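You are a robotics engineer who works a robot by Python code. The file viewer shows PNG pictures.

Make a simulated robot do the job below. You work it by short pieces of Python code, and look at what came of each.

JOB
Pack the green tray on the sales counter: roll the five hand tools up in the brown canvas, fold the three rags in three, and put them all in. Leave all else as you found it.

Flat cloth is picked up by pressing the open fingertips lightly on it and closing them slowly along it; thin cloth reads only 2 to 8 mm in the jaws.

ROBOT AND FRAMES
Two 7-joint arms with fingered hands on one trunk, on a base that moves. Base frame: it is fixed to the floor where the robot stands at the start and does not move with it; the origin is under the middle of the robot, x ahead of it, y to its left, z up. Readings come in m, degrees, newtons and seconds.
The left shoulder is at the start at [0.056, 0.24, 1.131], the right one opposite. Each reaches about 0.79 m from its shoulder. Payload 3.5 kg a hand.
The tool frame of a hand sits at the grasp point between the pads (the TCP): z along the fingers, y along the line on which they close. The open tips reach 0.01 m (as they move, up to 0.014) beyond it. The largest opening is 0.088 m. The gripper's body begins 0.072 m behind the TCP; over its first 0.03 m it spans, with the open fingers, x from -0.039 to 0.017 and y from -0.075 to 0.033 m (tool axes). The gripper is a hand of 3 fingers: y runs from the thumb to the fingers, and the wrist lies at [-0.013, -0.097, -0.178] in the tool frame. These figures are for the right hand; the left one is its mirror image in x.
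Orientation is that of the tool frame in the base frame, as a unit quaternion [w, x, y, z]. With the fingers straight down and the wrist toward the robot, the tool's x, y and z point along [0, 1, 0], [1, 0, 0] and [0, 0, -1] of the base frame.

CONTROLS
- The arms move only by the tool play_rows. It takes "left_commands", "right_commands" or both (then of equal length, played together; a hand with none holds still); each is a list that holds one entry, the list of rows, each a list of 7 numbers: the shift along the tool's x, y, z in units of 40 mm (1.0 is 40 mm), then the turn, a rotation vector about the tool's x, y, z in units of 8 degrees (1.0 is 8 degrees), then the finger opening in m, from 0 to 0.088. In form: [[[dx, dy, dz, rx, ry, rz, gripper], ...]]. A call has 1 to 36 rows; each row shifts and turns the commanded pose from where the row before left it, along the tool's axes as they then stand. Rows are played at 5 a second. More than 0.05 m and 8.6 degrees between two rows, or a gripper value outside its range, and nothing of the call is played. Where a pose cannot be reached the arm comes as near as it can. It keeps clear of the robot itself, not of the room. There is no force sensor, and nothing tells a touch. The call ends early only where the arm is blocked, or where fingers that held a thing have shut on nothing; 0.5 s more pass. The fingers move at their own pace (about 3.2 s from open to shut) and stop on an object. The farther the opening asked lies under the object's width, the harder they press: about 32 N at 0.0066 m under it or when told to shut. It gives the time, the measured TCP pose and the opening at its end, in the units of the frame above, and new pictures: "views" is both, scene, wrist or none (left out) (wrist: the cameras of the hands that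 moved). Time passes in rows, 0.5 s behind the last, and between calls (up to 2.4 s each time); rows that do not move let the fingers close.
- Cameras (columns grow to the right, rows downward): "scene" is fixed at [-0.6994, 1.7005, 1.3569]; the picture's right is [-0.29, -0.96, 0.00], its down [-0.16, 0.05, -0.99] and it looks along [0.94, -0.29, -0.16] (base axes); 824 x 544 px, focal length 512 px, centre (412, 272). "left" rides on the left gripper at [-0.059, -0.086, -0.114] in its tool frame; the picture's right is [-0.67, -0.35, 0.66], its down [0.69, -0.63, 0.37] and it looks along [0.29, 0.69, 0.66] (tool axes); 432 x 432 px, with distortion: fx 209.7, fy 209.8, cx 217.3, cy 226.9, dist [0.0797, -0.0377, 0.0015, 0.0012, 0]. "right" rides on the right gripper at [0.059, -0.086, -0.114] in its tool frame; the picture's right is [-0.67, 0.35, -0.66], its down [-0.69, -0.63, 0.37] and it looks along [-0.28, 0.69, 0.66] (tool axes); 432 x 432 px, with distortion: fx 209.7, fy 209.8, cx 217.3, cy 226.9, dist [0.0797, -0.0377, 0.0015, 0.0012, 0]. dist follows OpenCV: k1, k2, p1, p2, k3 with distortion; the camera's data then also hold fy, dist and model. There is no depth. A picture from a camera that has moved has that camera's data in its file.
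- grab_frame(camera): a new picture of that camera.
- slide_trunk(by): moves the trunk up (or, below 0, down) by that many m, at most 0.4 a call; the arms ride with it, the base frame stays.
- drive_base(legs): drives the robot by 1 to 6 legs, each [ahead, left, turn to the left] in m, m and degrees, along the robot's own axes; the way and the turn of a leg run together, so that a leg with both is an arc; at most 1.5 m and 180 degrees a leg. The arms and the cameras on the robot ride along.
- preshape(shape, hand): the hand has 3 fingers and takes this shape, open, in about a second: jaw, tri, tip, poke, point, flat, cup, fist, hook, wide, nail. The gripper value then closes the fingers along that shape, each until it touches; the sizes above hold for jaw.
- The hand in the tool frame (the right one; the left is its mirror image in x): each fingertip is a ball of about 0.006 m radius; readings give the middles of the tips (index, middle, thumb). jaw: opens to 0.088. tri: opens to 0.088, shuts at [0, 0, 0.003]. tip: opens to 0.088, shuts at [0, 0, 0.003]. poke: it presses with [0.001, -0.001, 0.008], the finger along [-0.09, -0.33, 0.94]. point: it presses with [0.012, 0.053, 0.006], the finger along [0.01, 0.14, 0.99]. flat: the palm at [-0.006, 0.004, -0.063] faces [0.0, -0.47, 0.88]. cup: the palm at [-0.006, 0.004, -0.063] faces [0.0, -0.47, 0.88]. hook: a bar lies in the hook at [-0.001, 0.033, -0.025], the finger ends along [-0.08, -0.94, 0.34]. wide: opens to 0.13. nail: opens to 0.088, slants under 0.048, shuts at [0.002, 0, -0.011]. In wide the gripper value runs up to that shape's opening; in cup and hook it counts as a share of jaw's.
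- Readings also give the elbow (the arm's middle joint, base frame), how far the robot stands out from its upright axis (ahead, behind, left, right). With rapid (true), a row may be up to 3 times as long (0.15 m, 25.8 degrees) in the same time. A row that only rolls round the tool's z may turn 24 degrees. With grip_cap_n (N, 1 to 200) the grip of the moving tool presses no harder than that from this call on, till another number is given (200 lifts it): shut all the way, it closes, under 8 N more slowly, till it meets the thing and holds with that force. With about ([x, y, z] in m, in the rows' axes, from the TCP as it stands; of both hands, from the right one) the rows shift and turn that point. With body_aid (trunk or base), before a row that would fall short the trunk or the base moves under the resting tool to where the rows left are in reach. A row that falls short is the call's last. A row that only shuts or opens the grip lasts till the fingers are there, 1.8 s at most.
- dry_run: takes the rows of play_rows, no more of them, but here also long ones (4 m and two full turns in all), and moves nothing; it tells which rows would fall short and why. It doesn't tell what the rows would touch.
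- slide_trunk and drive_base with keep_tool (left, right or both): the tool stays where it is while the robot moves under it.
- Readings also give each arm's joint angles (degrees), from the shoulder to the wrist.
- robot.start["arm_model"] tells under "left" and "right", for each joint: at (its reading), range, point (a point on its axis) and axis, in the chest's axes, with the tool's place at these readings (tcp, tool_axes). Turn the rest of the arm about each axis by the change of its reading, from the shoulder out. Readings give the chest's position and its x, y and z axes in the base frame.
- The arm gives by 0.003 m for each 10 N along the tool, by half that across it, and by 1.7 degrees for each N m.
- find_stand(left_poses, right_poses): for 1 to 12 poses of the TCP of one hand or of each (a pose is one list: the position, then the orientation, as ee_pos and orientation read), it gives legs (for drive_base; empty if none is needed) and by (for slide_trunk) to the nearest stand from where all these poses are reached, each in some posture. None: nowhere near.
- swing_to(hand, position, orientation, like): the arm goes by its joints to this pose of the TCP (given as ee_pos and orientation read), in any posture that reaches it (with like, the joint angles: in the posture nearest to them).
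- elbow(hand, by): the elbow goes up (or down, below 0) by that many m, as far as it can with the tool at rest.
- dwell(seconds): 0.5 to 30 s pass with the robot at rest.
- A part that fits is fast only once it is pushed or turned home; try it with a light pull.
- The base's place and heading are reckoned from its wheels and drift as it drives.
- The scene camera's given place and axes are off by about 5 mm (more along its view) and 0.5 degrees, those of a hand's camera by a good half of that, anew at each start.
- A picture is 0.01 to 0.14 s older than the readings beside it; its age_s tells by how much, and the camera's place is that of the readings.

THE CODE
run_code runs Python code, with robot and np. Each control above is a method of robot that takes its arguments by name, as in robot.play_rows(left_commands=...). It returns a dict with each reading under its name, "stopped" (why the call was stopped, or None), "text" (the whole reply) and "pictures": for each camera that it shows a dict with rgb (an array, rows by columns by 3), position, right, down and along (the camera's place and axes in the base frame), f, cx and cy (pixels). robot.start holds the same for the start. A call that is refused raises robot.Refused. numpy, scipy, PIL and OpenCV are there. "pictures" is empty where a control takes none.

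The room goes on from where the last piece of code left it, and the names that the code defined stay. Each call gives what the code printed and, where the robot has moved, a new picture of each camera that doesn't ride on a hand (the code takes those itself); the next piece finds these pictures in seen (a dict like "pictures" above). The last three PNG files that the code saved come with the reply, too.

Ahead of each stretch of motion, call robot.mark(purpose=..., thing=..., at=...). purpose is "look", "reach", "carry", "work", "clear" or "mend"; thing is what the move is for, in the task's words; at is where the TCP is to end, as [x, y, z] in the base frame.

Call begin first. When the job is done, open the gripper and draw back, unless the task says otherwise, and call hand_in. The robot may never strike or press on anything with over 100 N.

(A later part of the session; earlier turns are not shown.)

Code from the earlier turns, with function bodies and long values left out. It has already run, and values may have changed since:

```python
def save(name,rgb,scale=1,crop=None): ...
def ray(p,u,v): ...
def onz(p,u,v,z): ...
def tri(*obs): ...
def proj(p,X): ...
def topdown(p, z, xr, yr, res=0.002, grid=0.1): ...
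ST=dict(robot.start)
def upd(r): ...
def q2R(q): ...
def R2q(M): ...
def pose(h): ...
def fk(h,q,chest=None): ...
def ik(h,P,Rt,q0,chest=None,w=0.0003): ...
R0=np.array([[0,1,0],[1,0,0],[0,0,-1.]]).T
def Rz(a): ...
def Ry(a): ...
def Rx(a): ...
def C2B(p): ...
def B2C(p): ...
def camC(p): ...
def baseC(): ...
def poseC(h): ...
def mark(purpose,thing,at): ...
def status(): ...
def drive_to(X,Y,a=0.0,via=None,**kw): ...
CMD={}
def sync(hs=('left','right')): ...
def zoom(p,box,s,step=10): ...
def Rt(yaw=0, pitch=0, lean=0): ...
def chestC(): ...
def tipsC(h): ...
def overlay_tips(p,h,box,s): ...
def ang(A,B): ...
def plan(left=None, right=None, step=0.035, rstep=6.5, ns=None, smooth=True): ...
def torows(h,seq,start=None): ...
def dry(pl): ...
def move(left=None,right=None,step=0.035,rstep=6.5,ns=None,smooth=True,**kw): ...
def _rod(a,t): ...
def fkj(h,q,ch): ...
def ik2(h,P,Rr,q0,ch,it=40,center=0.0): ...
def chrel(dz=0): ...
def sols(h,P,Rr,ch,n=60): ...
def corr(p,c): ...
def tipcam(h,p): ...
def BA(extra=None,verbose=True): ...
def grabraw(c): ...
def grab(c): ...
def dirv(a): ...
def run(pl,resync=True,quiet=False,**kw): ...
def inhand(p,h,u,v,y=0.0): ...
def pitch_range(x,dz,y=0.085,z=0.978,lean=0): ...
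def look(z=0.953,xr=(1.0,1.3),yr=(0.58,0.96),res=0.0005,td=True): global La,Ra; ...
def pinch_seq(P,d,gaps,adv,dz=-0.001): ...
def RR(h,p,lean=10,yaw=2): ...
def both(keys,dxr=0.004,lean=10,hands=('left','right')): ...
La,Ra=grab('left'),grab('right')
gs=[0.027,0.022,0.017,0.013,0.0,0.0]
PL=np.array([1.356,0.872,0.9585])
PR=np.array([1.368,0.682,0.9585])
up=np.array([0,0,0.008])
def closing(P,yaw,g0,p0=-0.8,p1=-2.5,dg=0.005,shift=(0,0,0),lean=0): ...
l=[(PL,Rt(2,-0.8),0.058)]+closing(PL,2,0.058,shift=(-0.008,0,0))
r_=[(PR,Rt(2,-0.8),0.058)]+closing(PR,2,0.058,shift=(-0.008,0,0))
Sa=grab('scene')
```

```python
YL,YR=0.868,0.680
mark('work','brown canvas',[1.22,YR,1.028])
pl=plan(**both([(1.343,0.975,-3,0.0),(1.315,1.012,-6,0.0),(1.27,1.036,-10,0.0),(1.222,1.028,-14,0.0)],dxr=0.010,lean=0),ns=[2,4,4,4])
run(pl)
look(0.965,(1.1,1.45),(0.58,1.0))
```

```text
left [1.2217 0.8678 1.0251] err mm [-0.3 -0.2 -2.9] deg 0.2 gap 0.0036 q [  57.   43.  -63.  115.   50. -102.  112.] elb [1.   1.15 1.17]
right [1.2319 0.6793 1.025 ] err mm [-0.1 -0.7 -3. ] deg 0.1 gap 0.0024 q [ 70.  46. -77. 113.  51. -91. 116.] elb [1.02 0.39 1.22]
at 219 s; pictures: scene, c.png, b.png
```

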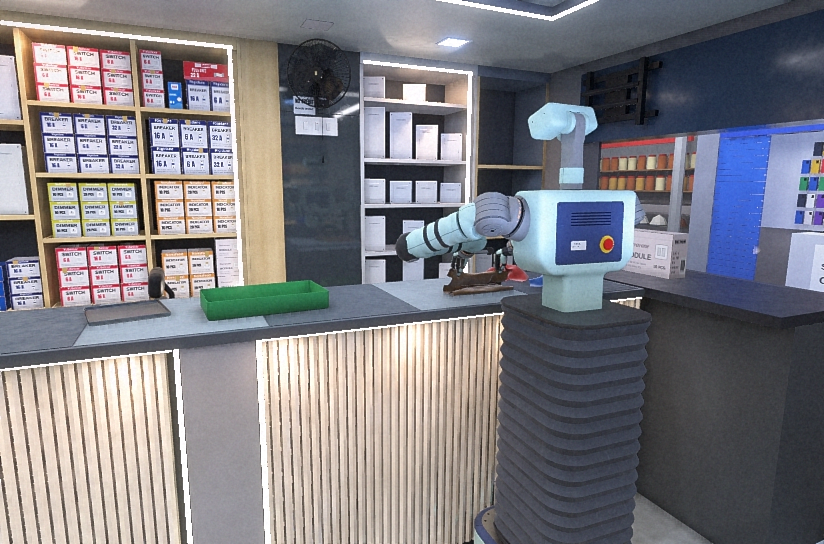

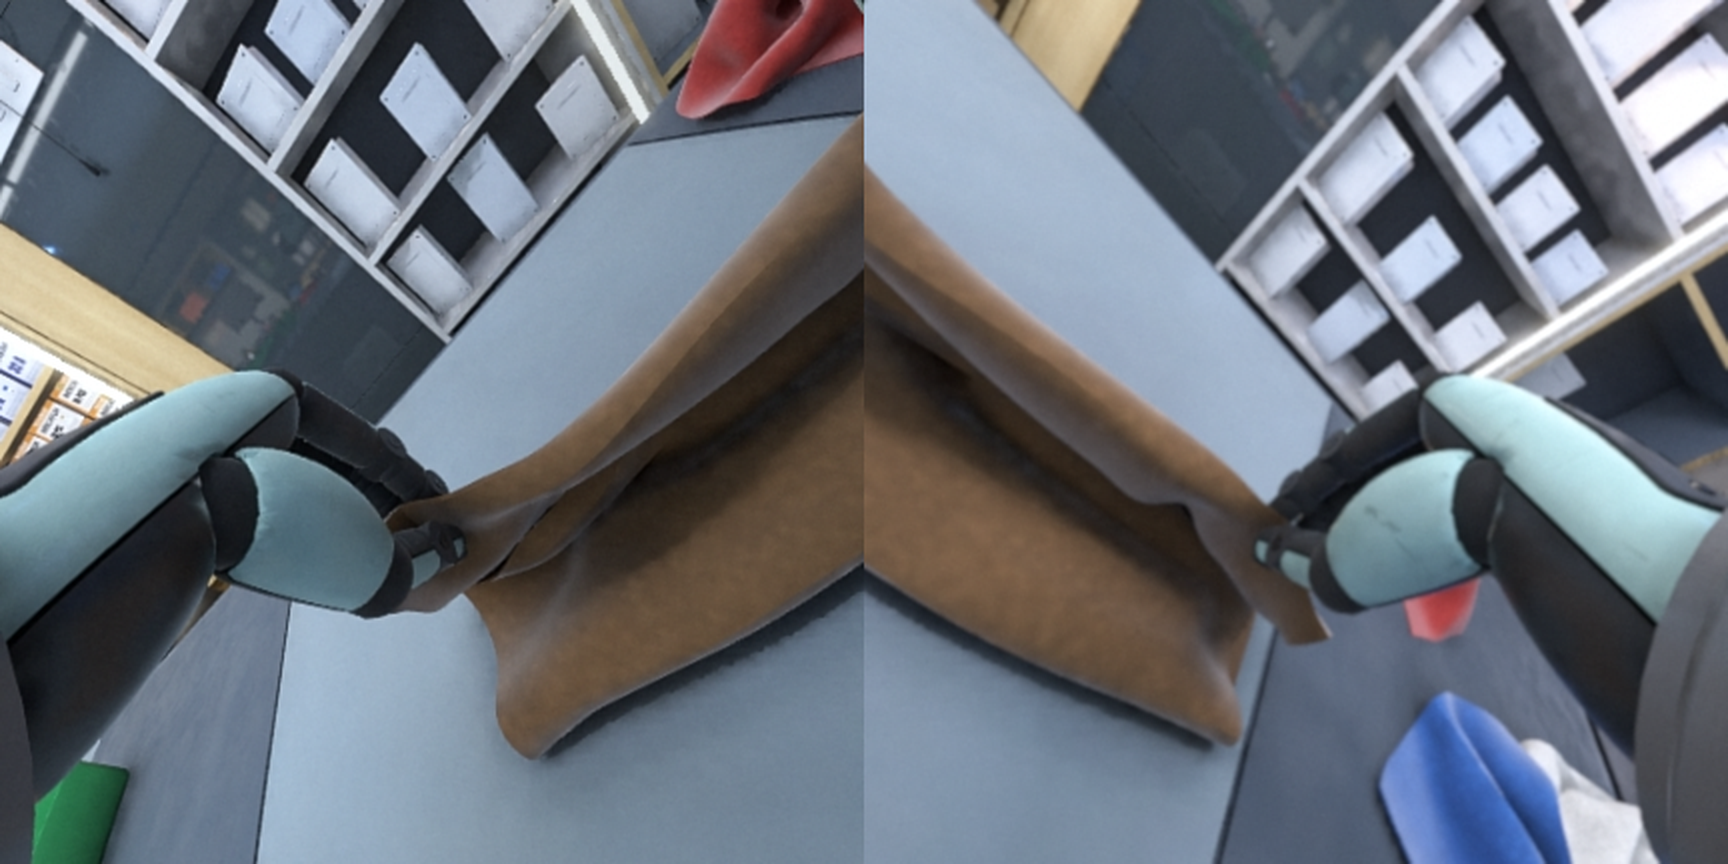

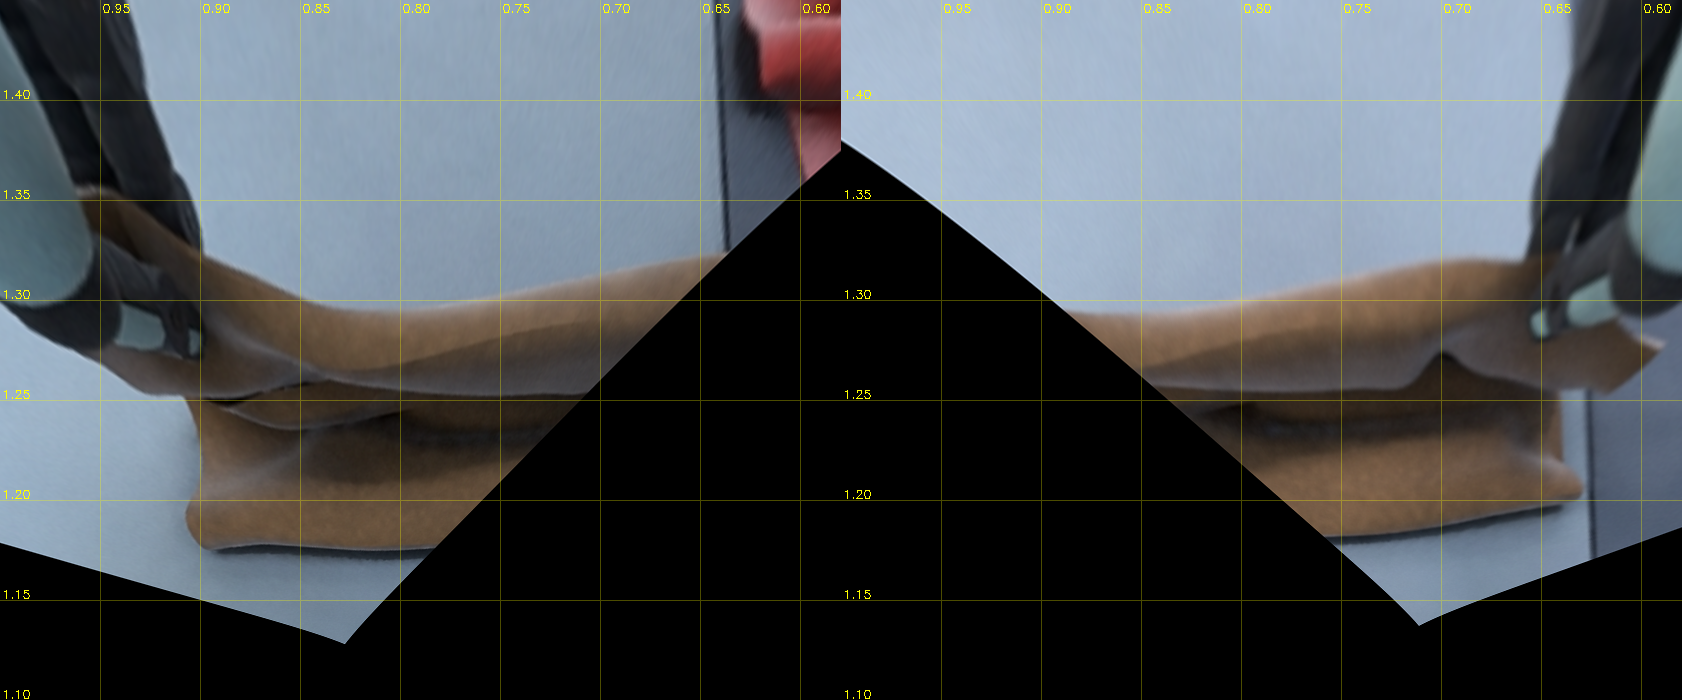

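```python
sync()
mark('work','brown canvas',[1.16,YR,0.985])
run(plan(**both([(1.18,1.003,-18,0.0),(1.148,0.987,-20,0.0)],dxr=0.010,lean=0),ns=[4,4]))
look(0.975,(1.05,1.35),(0.58,1.0))
Sa=grab('scene');save('a.png',zoom(Sa,(420,265,530,305),12))
```

```text
left [1.1473 0.8674 0.9872] err mm [-0.7 -0.6  0.2] deg 0.2 gap 0.0036 q [  47.   43.  -70.  128.   36. -114.  125.] elb [0.96 1.16 1.12]
right [1.1586 0.6799 0.9871] err mm [ 0.6 -0.1  0.1] deg 0.3 gap 0.0021 q [  60.   45.  -82.  125.   38. -106.  131.] elb [1.   0.38 1.17]
at 222 s; pictures: scene, c.png, b.png, a.png
```

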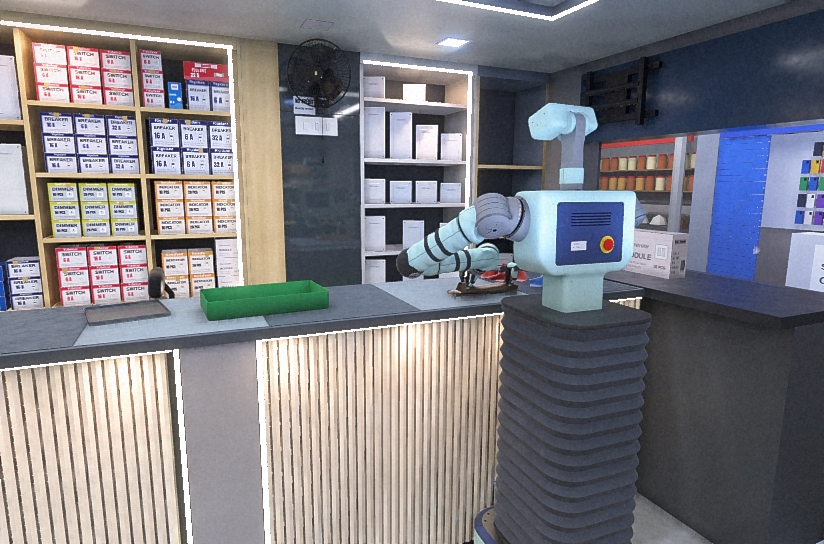

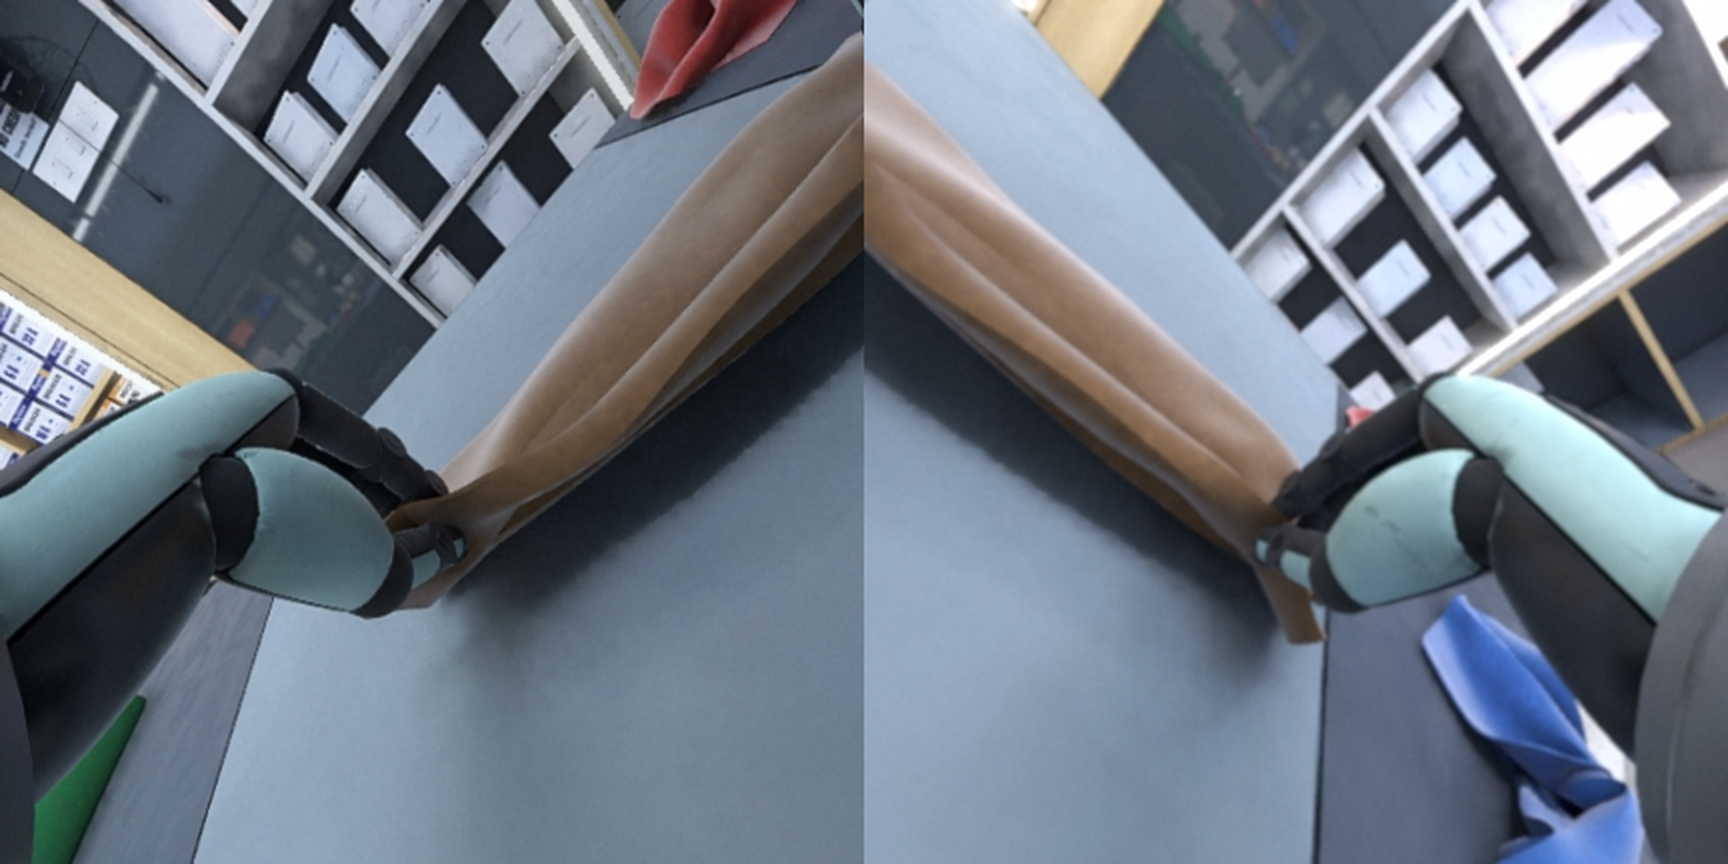

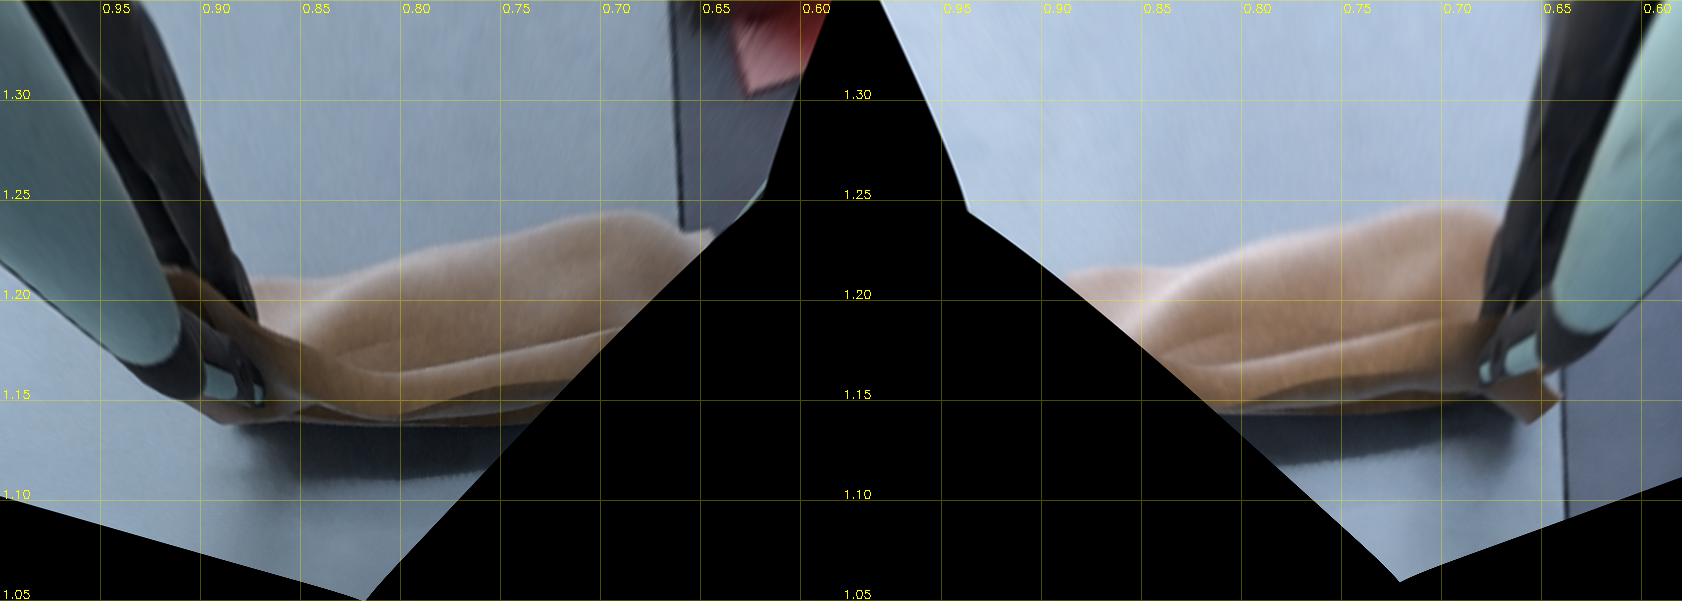

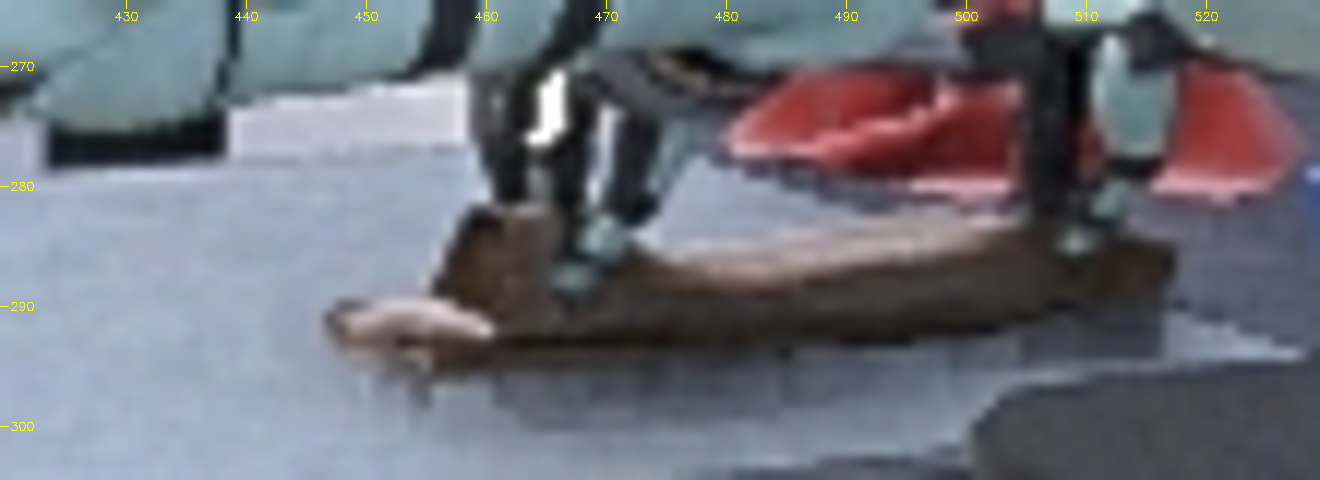

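```python
mark('clear','brown canvas',[1.19,YR,1.06])
run(plan(**both([(1.14,0.976,-18,0.0),(1.136,0.976,-12,0.03),(1.128,0.98,-6,0.045),(1.135,1.02,5,0.045),(1.19,1.06,18,0.06)],dxr=0.012,lean=0),ns=[2,3,3,3,4]))
look(0.97,(1.05,1.35),(0.58,1.0))
Sa=grab('scene');save('a.png',zoom(Sa,(420,265,530,305),12))
```

```text
left [1.1895 0.8678 1.0606] err mm [-0.5 -0.2  0.6] deg 0.3 gap 0.0597 q [  66.   41.  -53.  103.   99. -118.  108.] elb [1.02 1.13 1.2 ]
right [1.2018 0.6807 1.0601] err mm [-0.2  0.7  0.1] deg 0.2 gap 0.0573 q [  78.   44.  -69.   99.   99. -100.   99.] elb [1.04 0.41 1.26]
at 225 s; pictures: scene, c.png, b.png, a.png
```

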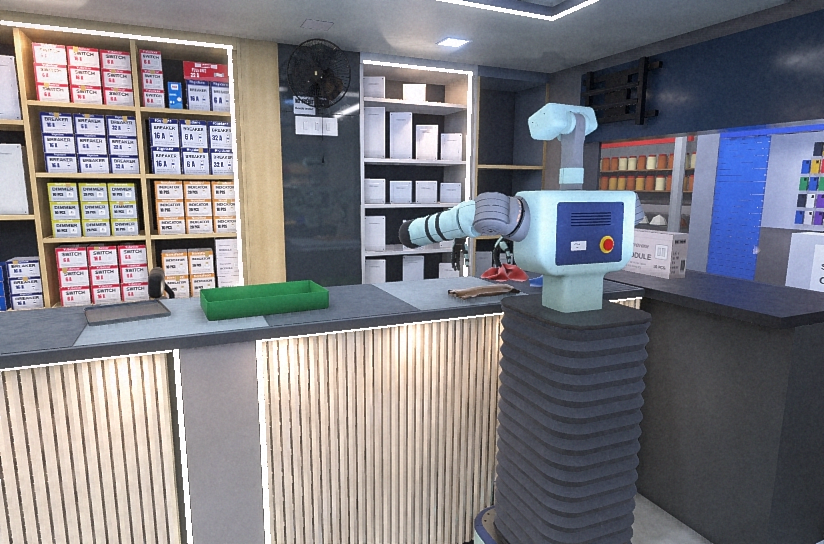

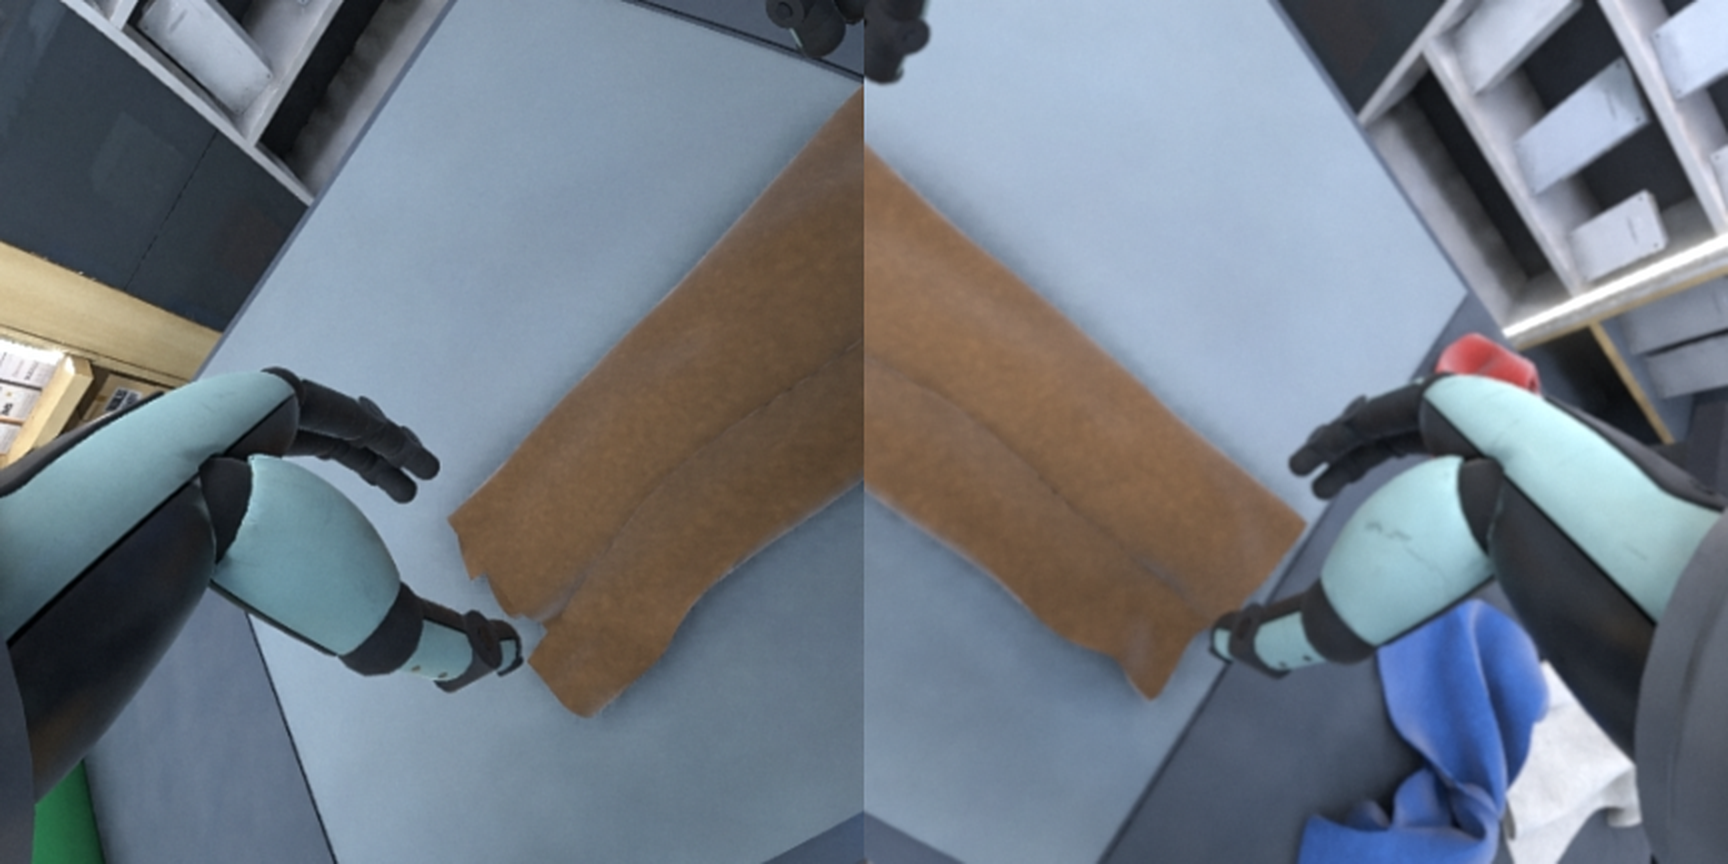

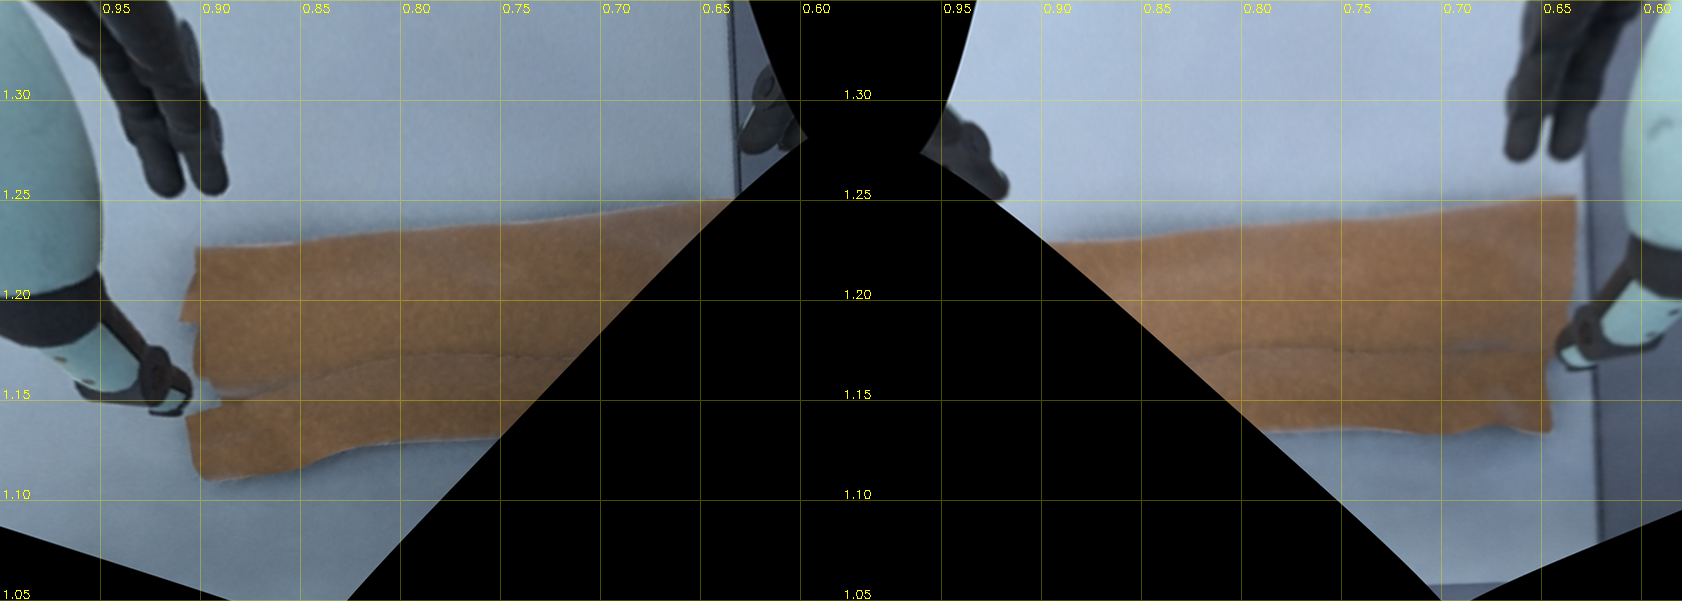

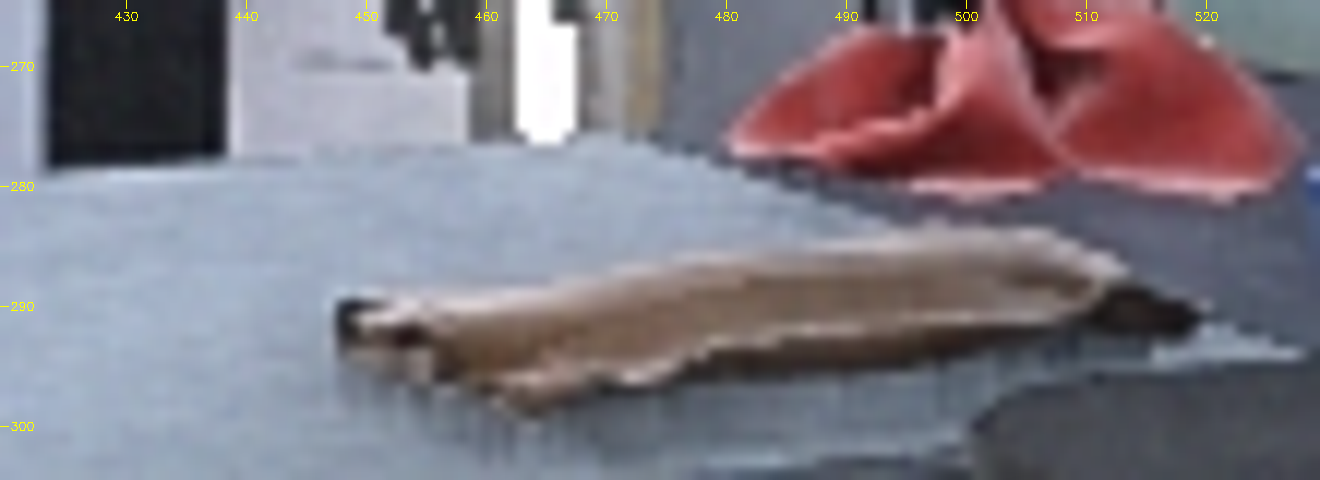

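```python
YL,YR=0.846,0.698
def thumb_at(h,P,pitch,g,lean=10,yaw=4):
    Rr=RR(h,pitch,lean,yaw);return (np.array(P)-Rr@np.array([0,-(g/2+0.006),0.002]),Rr,g)
mark('work','brown canvas',[1.13,YR,0.98])
def tk(h,x0,Y): return [thumb_at(h,[x0,Y,0.99],-24,0.06),thumb_at(h,[x0,Y,0.9595],-26,0.06),thumb_at(h,[x0-0.06,Y,0.9585],-26,0.06),thumb_at(h,[x0-0.07,Y,0.985],-22,0.06)]
pl=plan(left=tk('left',1.148,YL),right=tk('right',1.162,YR),ns=[7,3,5,2],smooth=False)
r=dry(pl)
if 'every row' in r['text']:
    run(pl)
    move(left=[([1.19,YL,1.02],RR('left',0,10,4),0.088)],right=[([1.205,YR,1.02],RR('right',0,10,4),0.088)],ns=[5])
    look(0.965,(1.02,1.32),(0.58,1.0))
    Sa=grab('scene');save('a.png',zoom(Sa,(420,265,530,305),12))
```

```text
dry 17 rows: every row is in reach
left fingertips at the last pose, as now bent (base frame): [[1.043, 0.968, 1.012], [1.041, 0.982, 1.01], [0.976, 0.961, 0.984]]
right fingertips at the last pose, as now bent (base frame): [[1.072, 0.834, 1.012], [1.075, 0.82, 1.009], [1.007, 0.817, 0.985]]
left [1.11   0.8477 1.0002] err mm [-0.5 -1.  -0.1] deg 0.4 gap 0.06 q [  34.   39.  -62.  135.   25. -111.  120.] elb [0.92 1.16 1.07]
right [1.1247 0.7005 0.9997] err mm [ 0.1  0.6 -0.6] deg 0.2 gap 0.06 q [ 47.  46. -72. 133.  26. -98. 122.] elb [0.96 0.36 1.13]
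left [1.1896 0.8457 1.0208] err mm [-0.4 -0.3  0.8] deg 0.2 gap 0.0834 q [  48.   37.  -48.  115.   64. -108.  109.] elb [0.98 1.14 1.12]
right [1.2052 0.6982 1.0198] err mm [ 0.2  0.2 -0.2] deg 0.2 gap 0.0822 q [ 63.  46. -64. 111.  65. -85. 104.] elb [1.01 0.38 1.19]
at 231 s; pictures: scene, c.png, b.png, a.png
```

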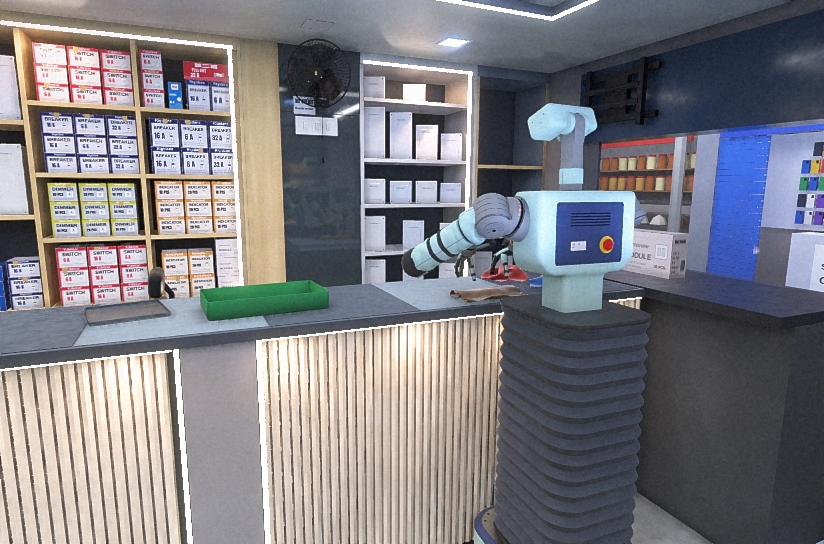

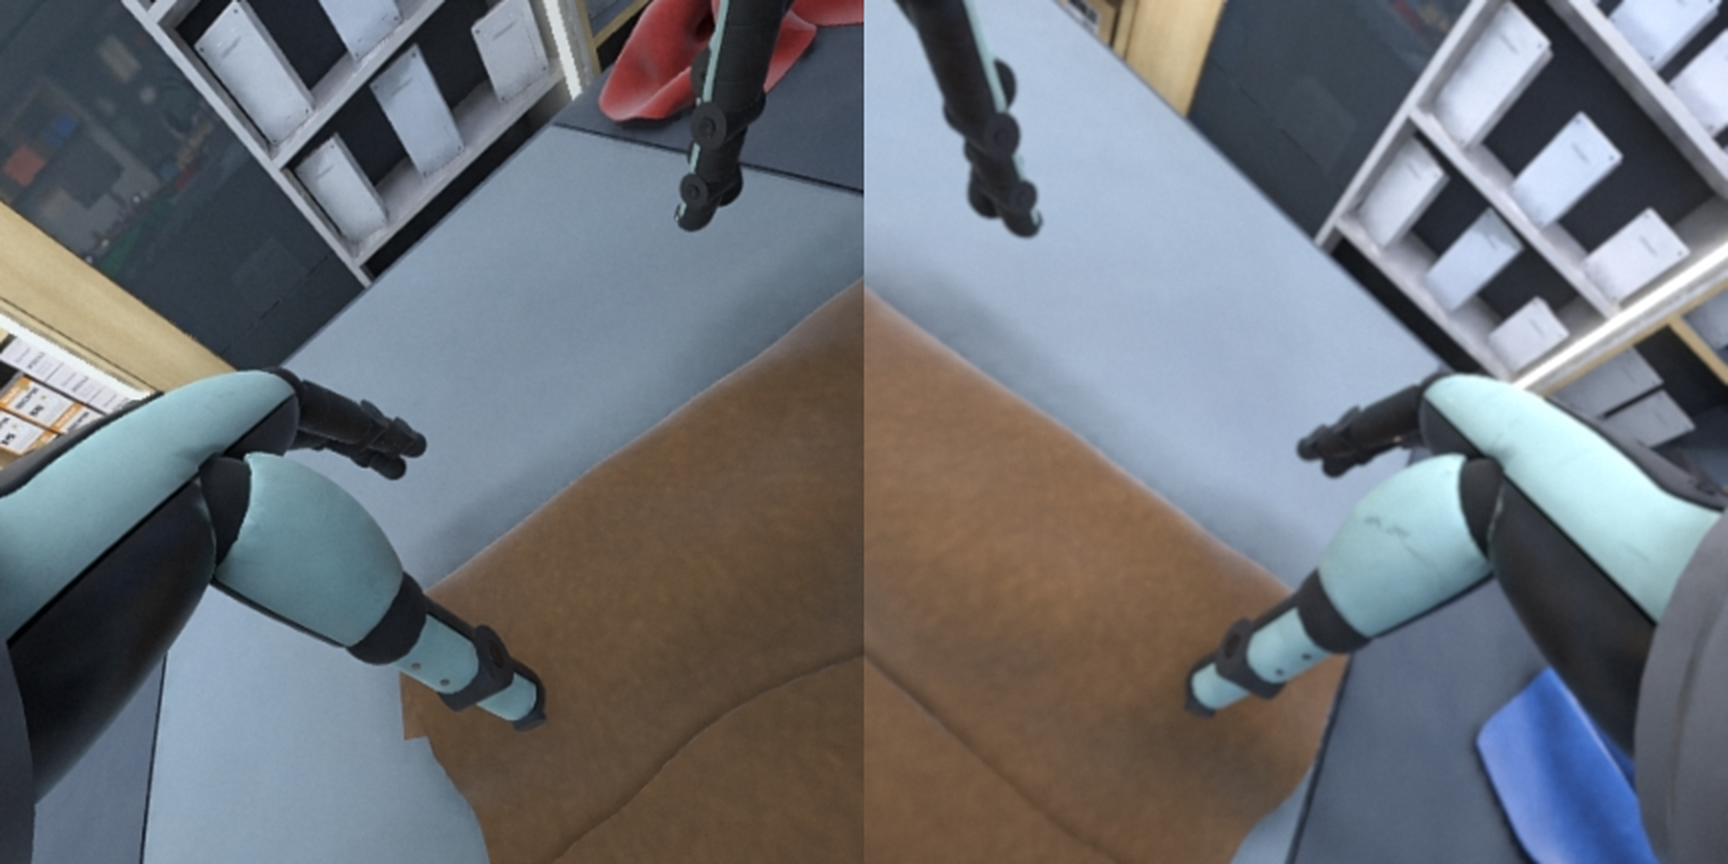

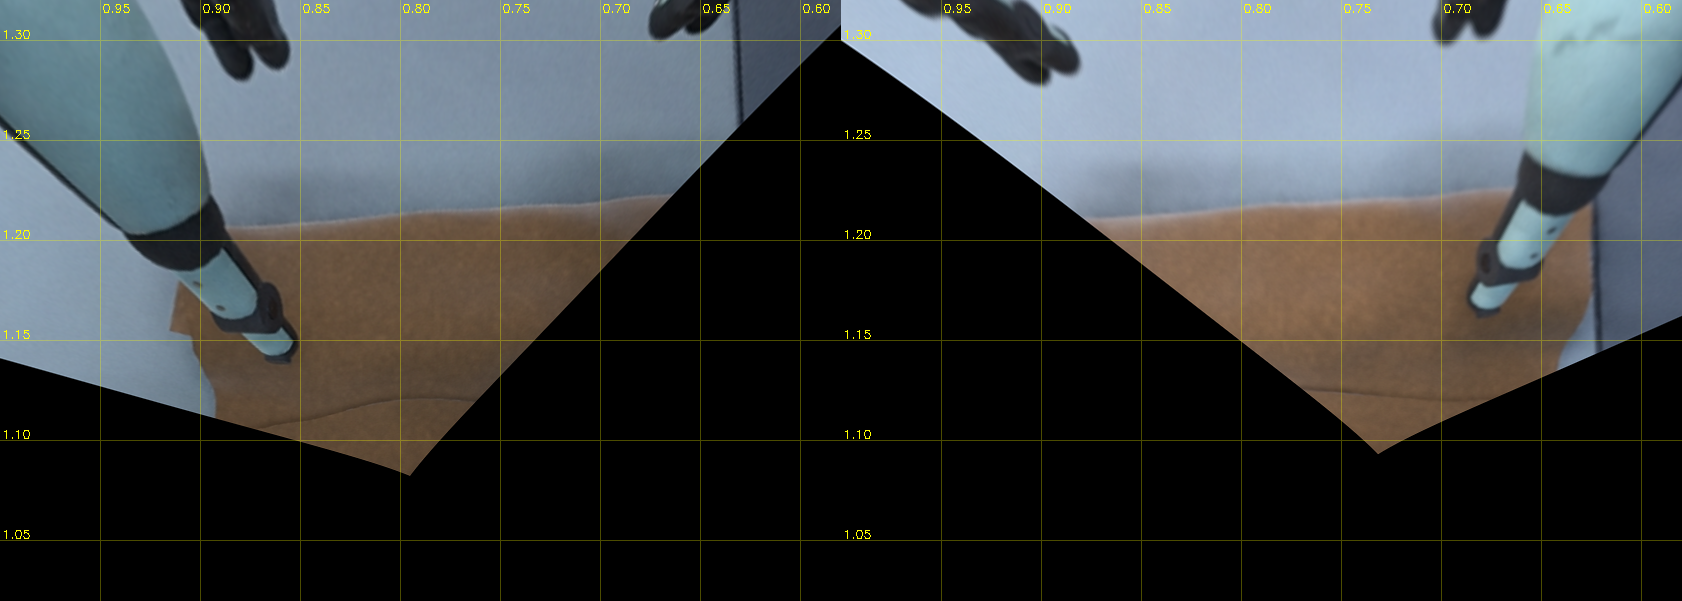

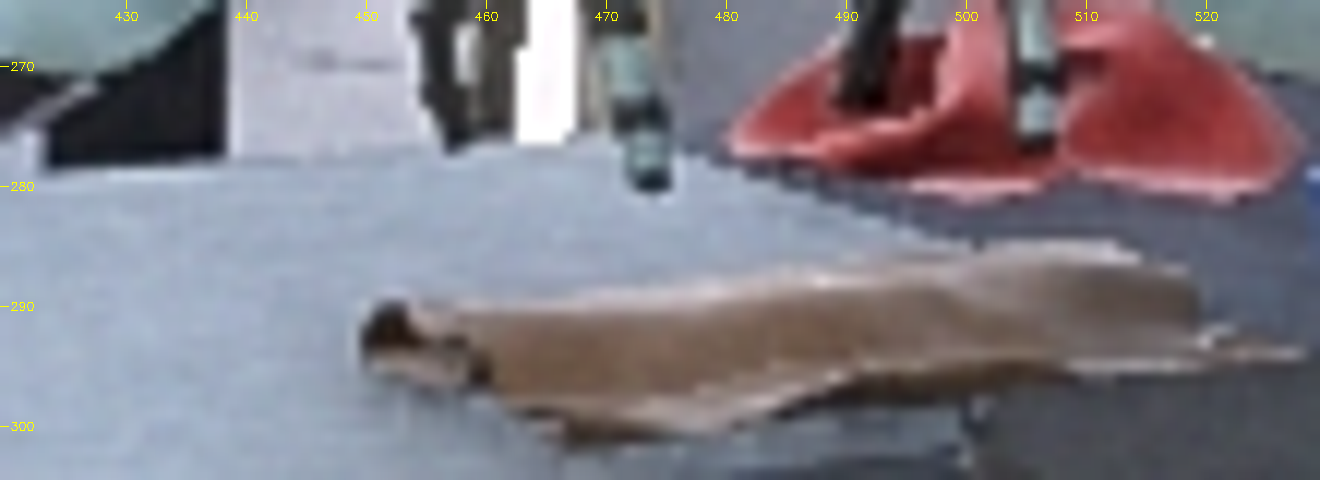

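```python
mark('reach','canvas roll',[1.189,YR,0.963])
def b2(keys,dxr=0.011,lean=10,yaw=4):
    return dict(left=[([x,YL,z],RR('left',p,lean,yaw),g) for x,z,p,g in keys],right=[([x+dxr,YR,z],RR('right',p,lean,yaw),g) for x,z,p,g in keys])
move(**b2([(1.178,0.985,0,0.088),(1.178,0.9635,0,0.088)]),ns=[2,3])
move(**b2([(1.178,0.9635,0,0.07),(1.178,0.9635,0,0.058),(1.178,0.9635,0,0.03),(1.178,0.9635,0,0.03)]),ns=[3,2,4,2],grip_cap_n=10)
print(tipsC('left'),tipsC('right'))
look(0.97,(1.02,1.32),(0.58,1.0))
Sa=grab('scene');save('a.png',zoom(Sa,(420,265,530,305),12))
```

```text
left [1.1779 0.8453 0.9636] err mm [-0.1 -0.7  0.1] deg 0.2 gap 0.0834 q [  42.   36.  -52.  113.   53. -100.  106.] elb [0.96 1.14 1.09]
right [1.1899 0.6986 0.9631] err mm [ 0.9  0.6 -0.4] deg 0.2 gap 0.0822 q [ 57.  44. -68. 110.  55. -81. 105.] elb [0.99 0.38 1.16]
left [1.1784 0.8455 0.9638] err mm [ 0.4 -0.5  0.3] deg 0.2 gap 0.027 q [  42.   36.  -52.  113.   53. -100.  106.] elb [0.96 1.14 1.09]
right [1.1897 0.6979 0.9631] err mm [ 0.7 -0.1 -0.4] deg 0.2 gap 0.0318 q [ 57.  44. -68. 110.  55. -81. 105.] elb [0.99 0.38 1.16]
[[1.1956 0.8422 0.9614]
 [1.1957 0.8553 0.9601]
 [1.1653 0.844  0.963 ]] [[1.2132 0.7064 0.9621]
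 [1.2124 0.6905 0.9601]
 [1.1761 0.6984 0.9631]]
at 237 s; pictures: scene, c.png, b.png, a.png
```

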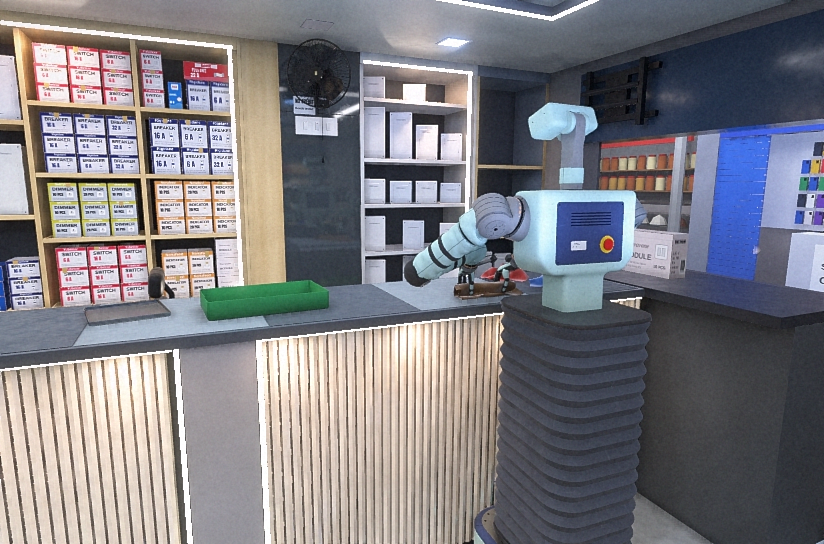

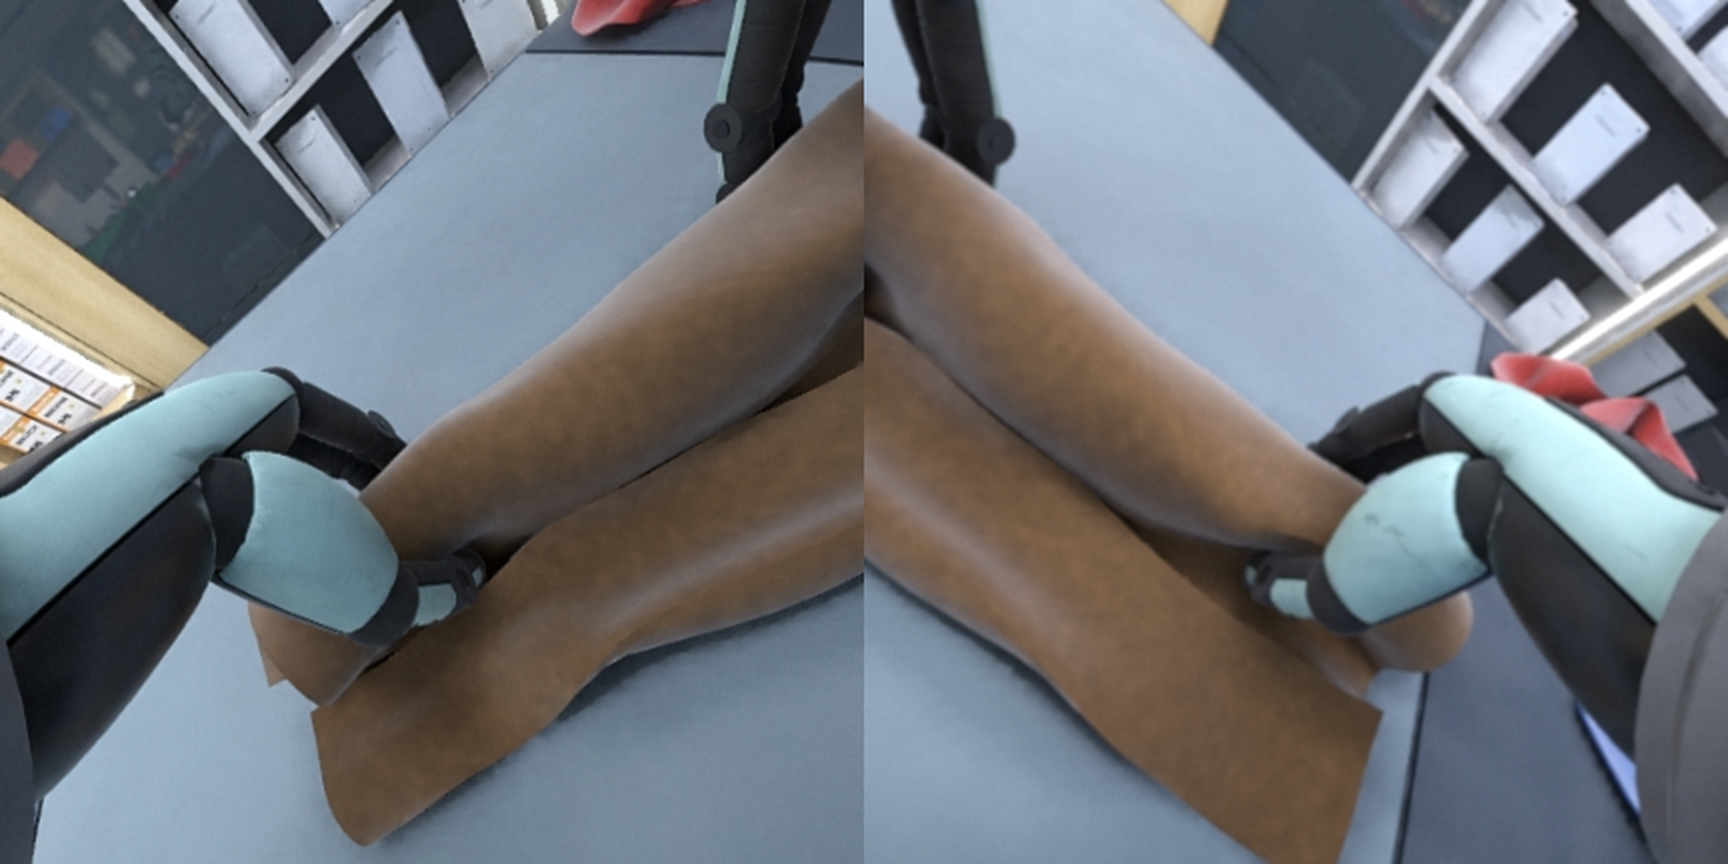

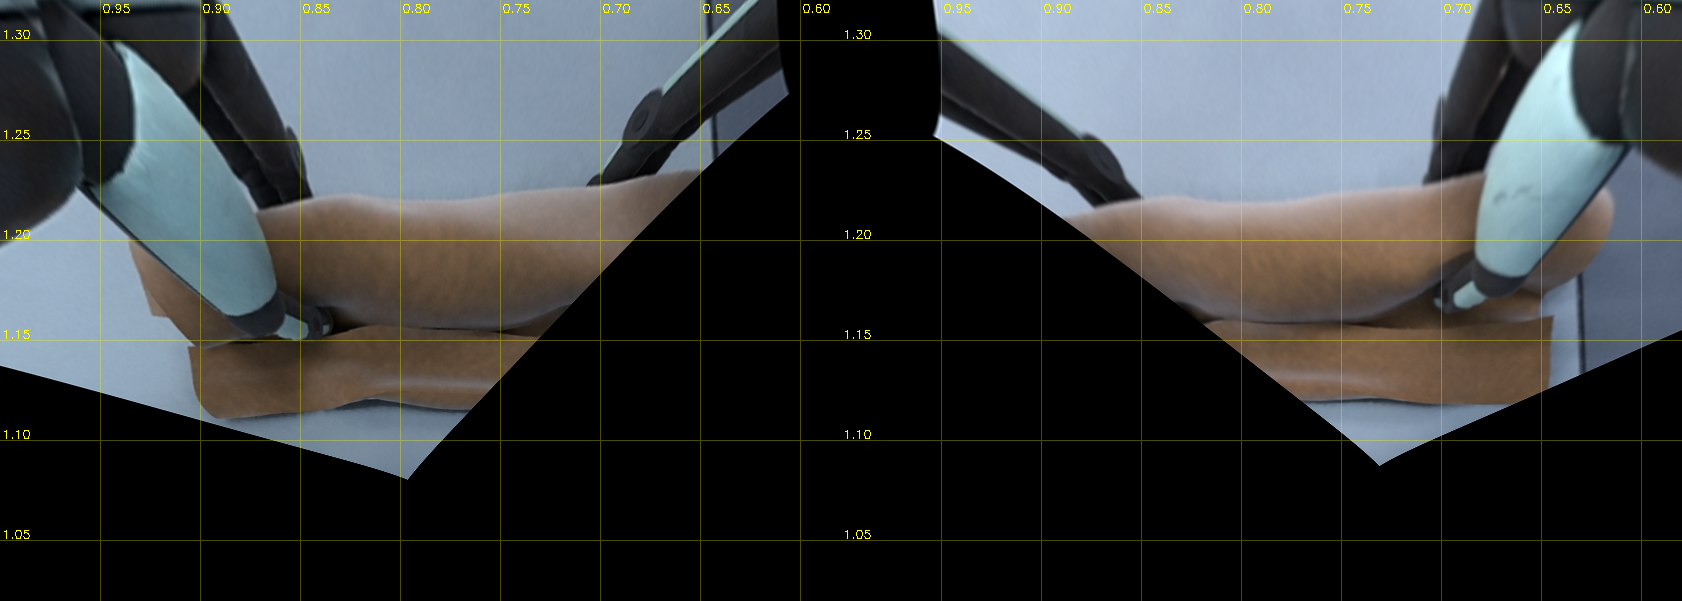

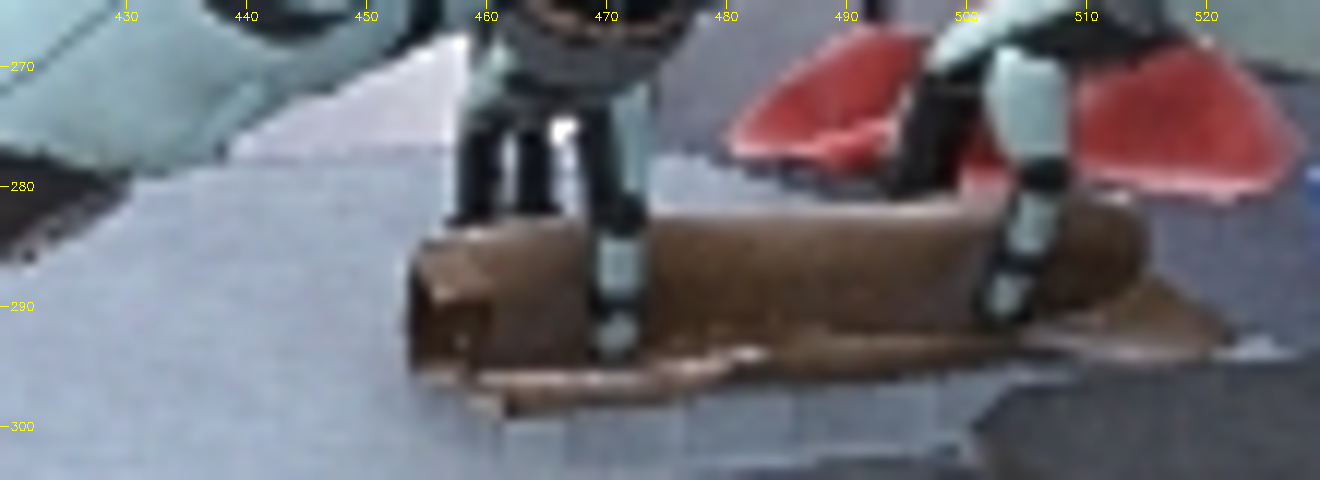

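```python
mark('work','canvas roll',[1.22,0.90,1.09])
move(**b2([(1.178,0.9635,0,0.016),(1.178,0.9635,0,0.016)]),ns=[2,2],grip_cap_n=10)
move(**b2([(1.178,0.985,0,0.016),(1.185,1.03,0,0.016),(1.20,1.095,0,0.016)]),ns=[3,3,4])
look(td=False)
Sa=grab('scene');save('a.png',zoom(Sa,(420,240,530,305),12))
```

```text
left [1.178  0.8456 0.9646] err mm [-0.  -0.4  1.1] deg 0.2 gap 0.0204 q [  42.   36.  -52.  113.   53. -100.  106.] elb [0.96 1.14 1.09]
right [1.1894 0.698  0.9638] err mm [0.4 0.  0.3] deg 0.2 gap 0.0231 q [ 57.  44. -68. 110.  55. -81. 105.] elb [0.99 0.38 1.16]
left [1.2002 0.8453 1.0948] err mm [ 0.2 -0.7 -0.2] deg 0.2 gap 0.0183 q [  57.   38.  -42.  116.   78. -118.  114.] elb [1.01 1.13 1.16]
right [1.2116 0.6984 1.0945] err mm [ 0.6  0.4 -0.5] deg 0.2 gap 0.0231 q [ 71.  48. -60. 112.  78. -91. 104.] elb [1.02 0.38 1.24]
at 242 s; pictures: scene, c.png, a.png
```

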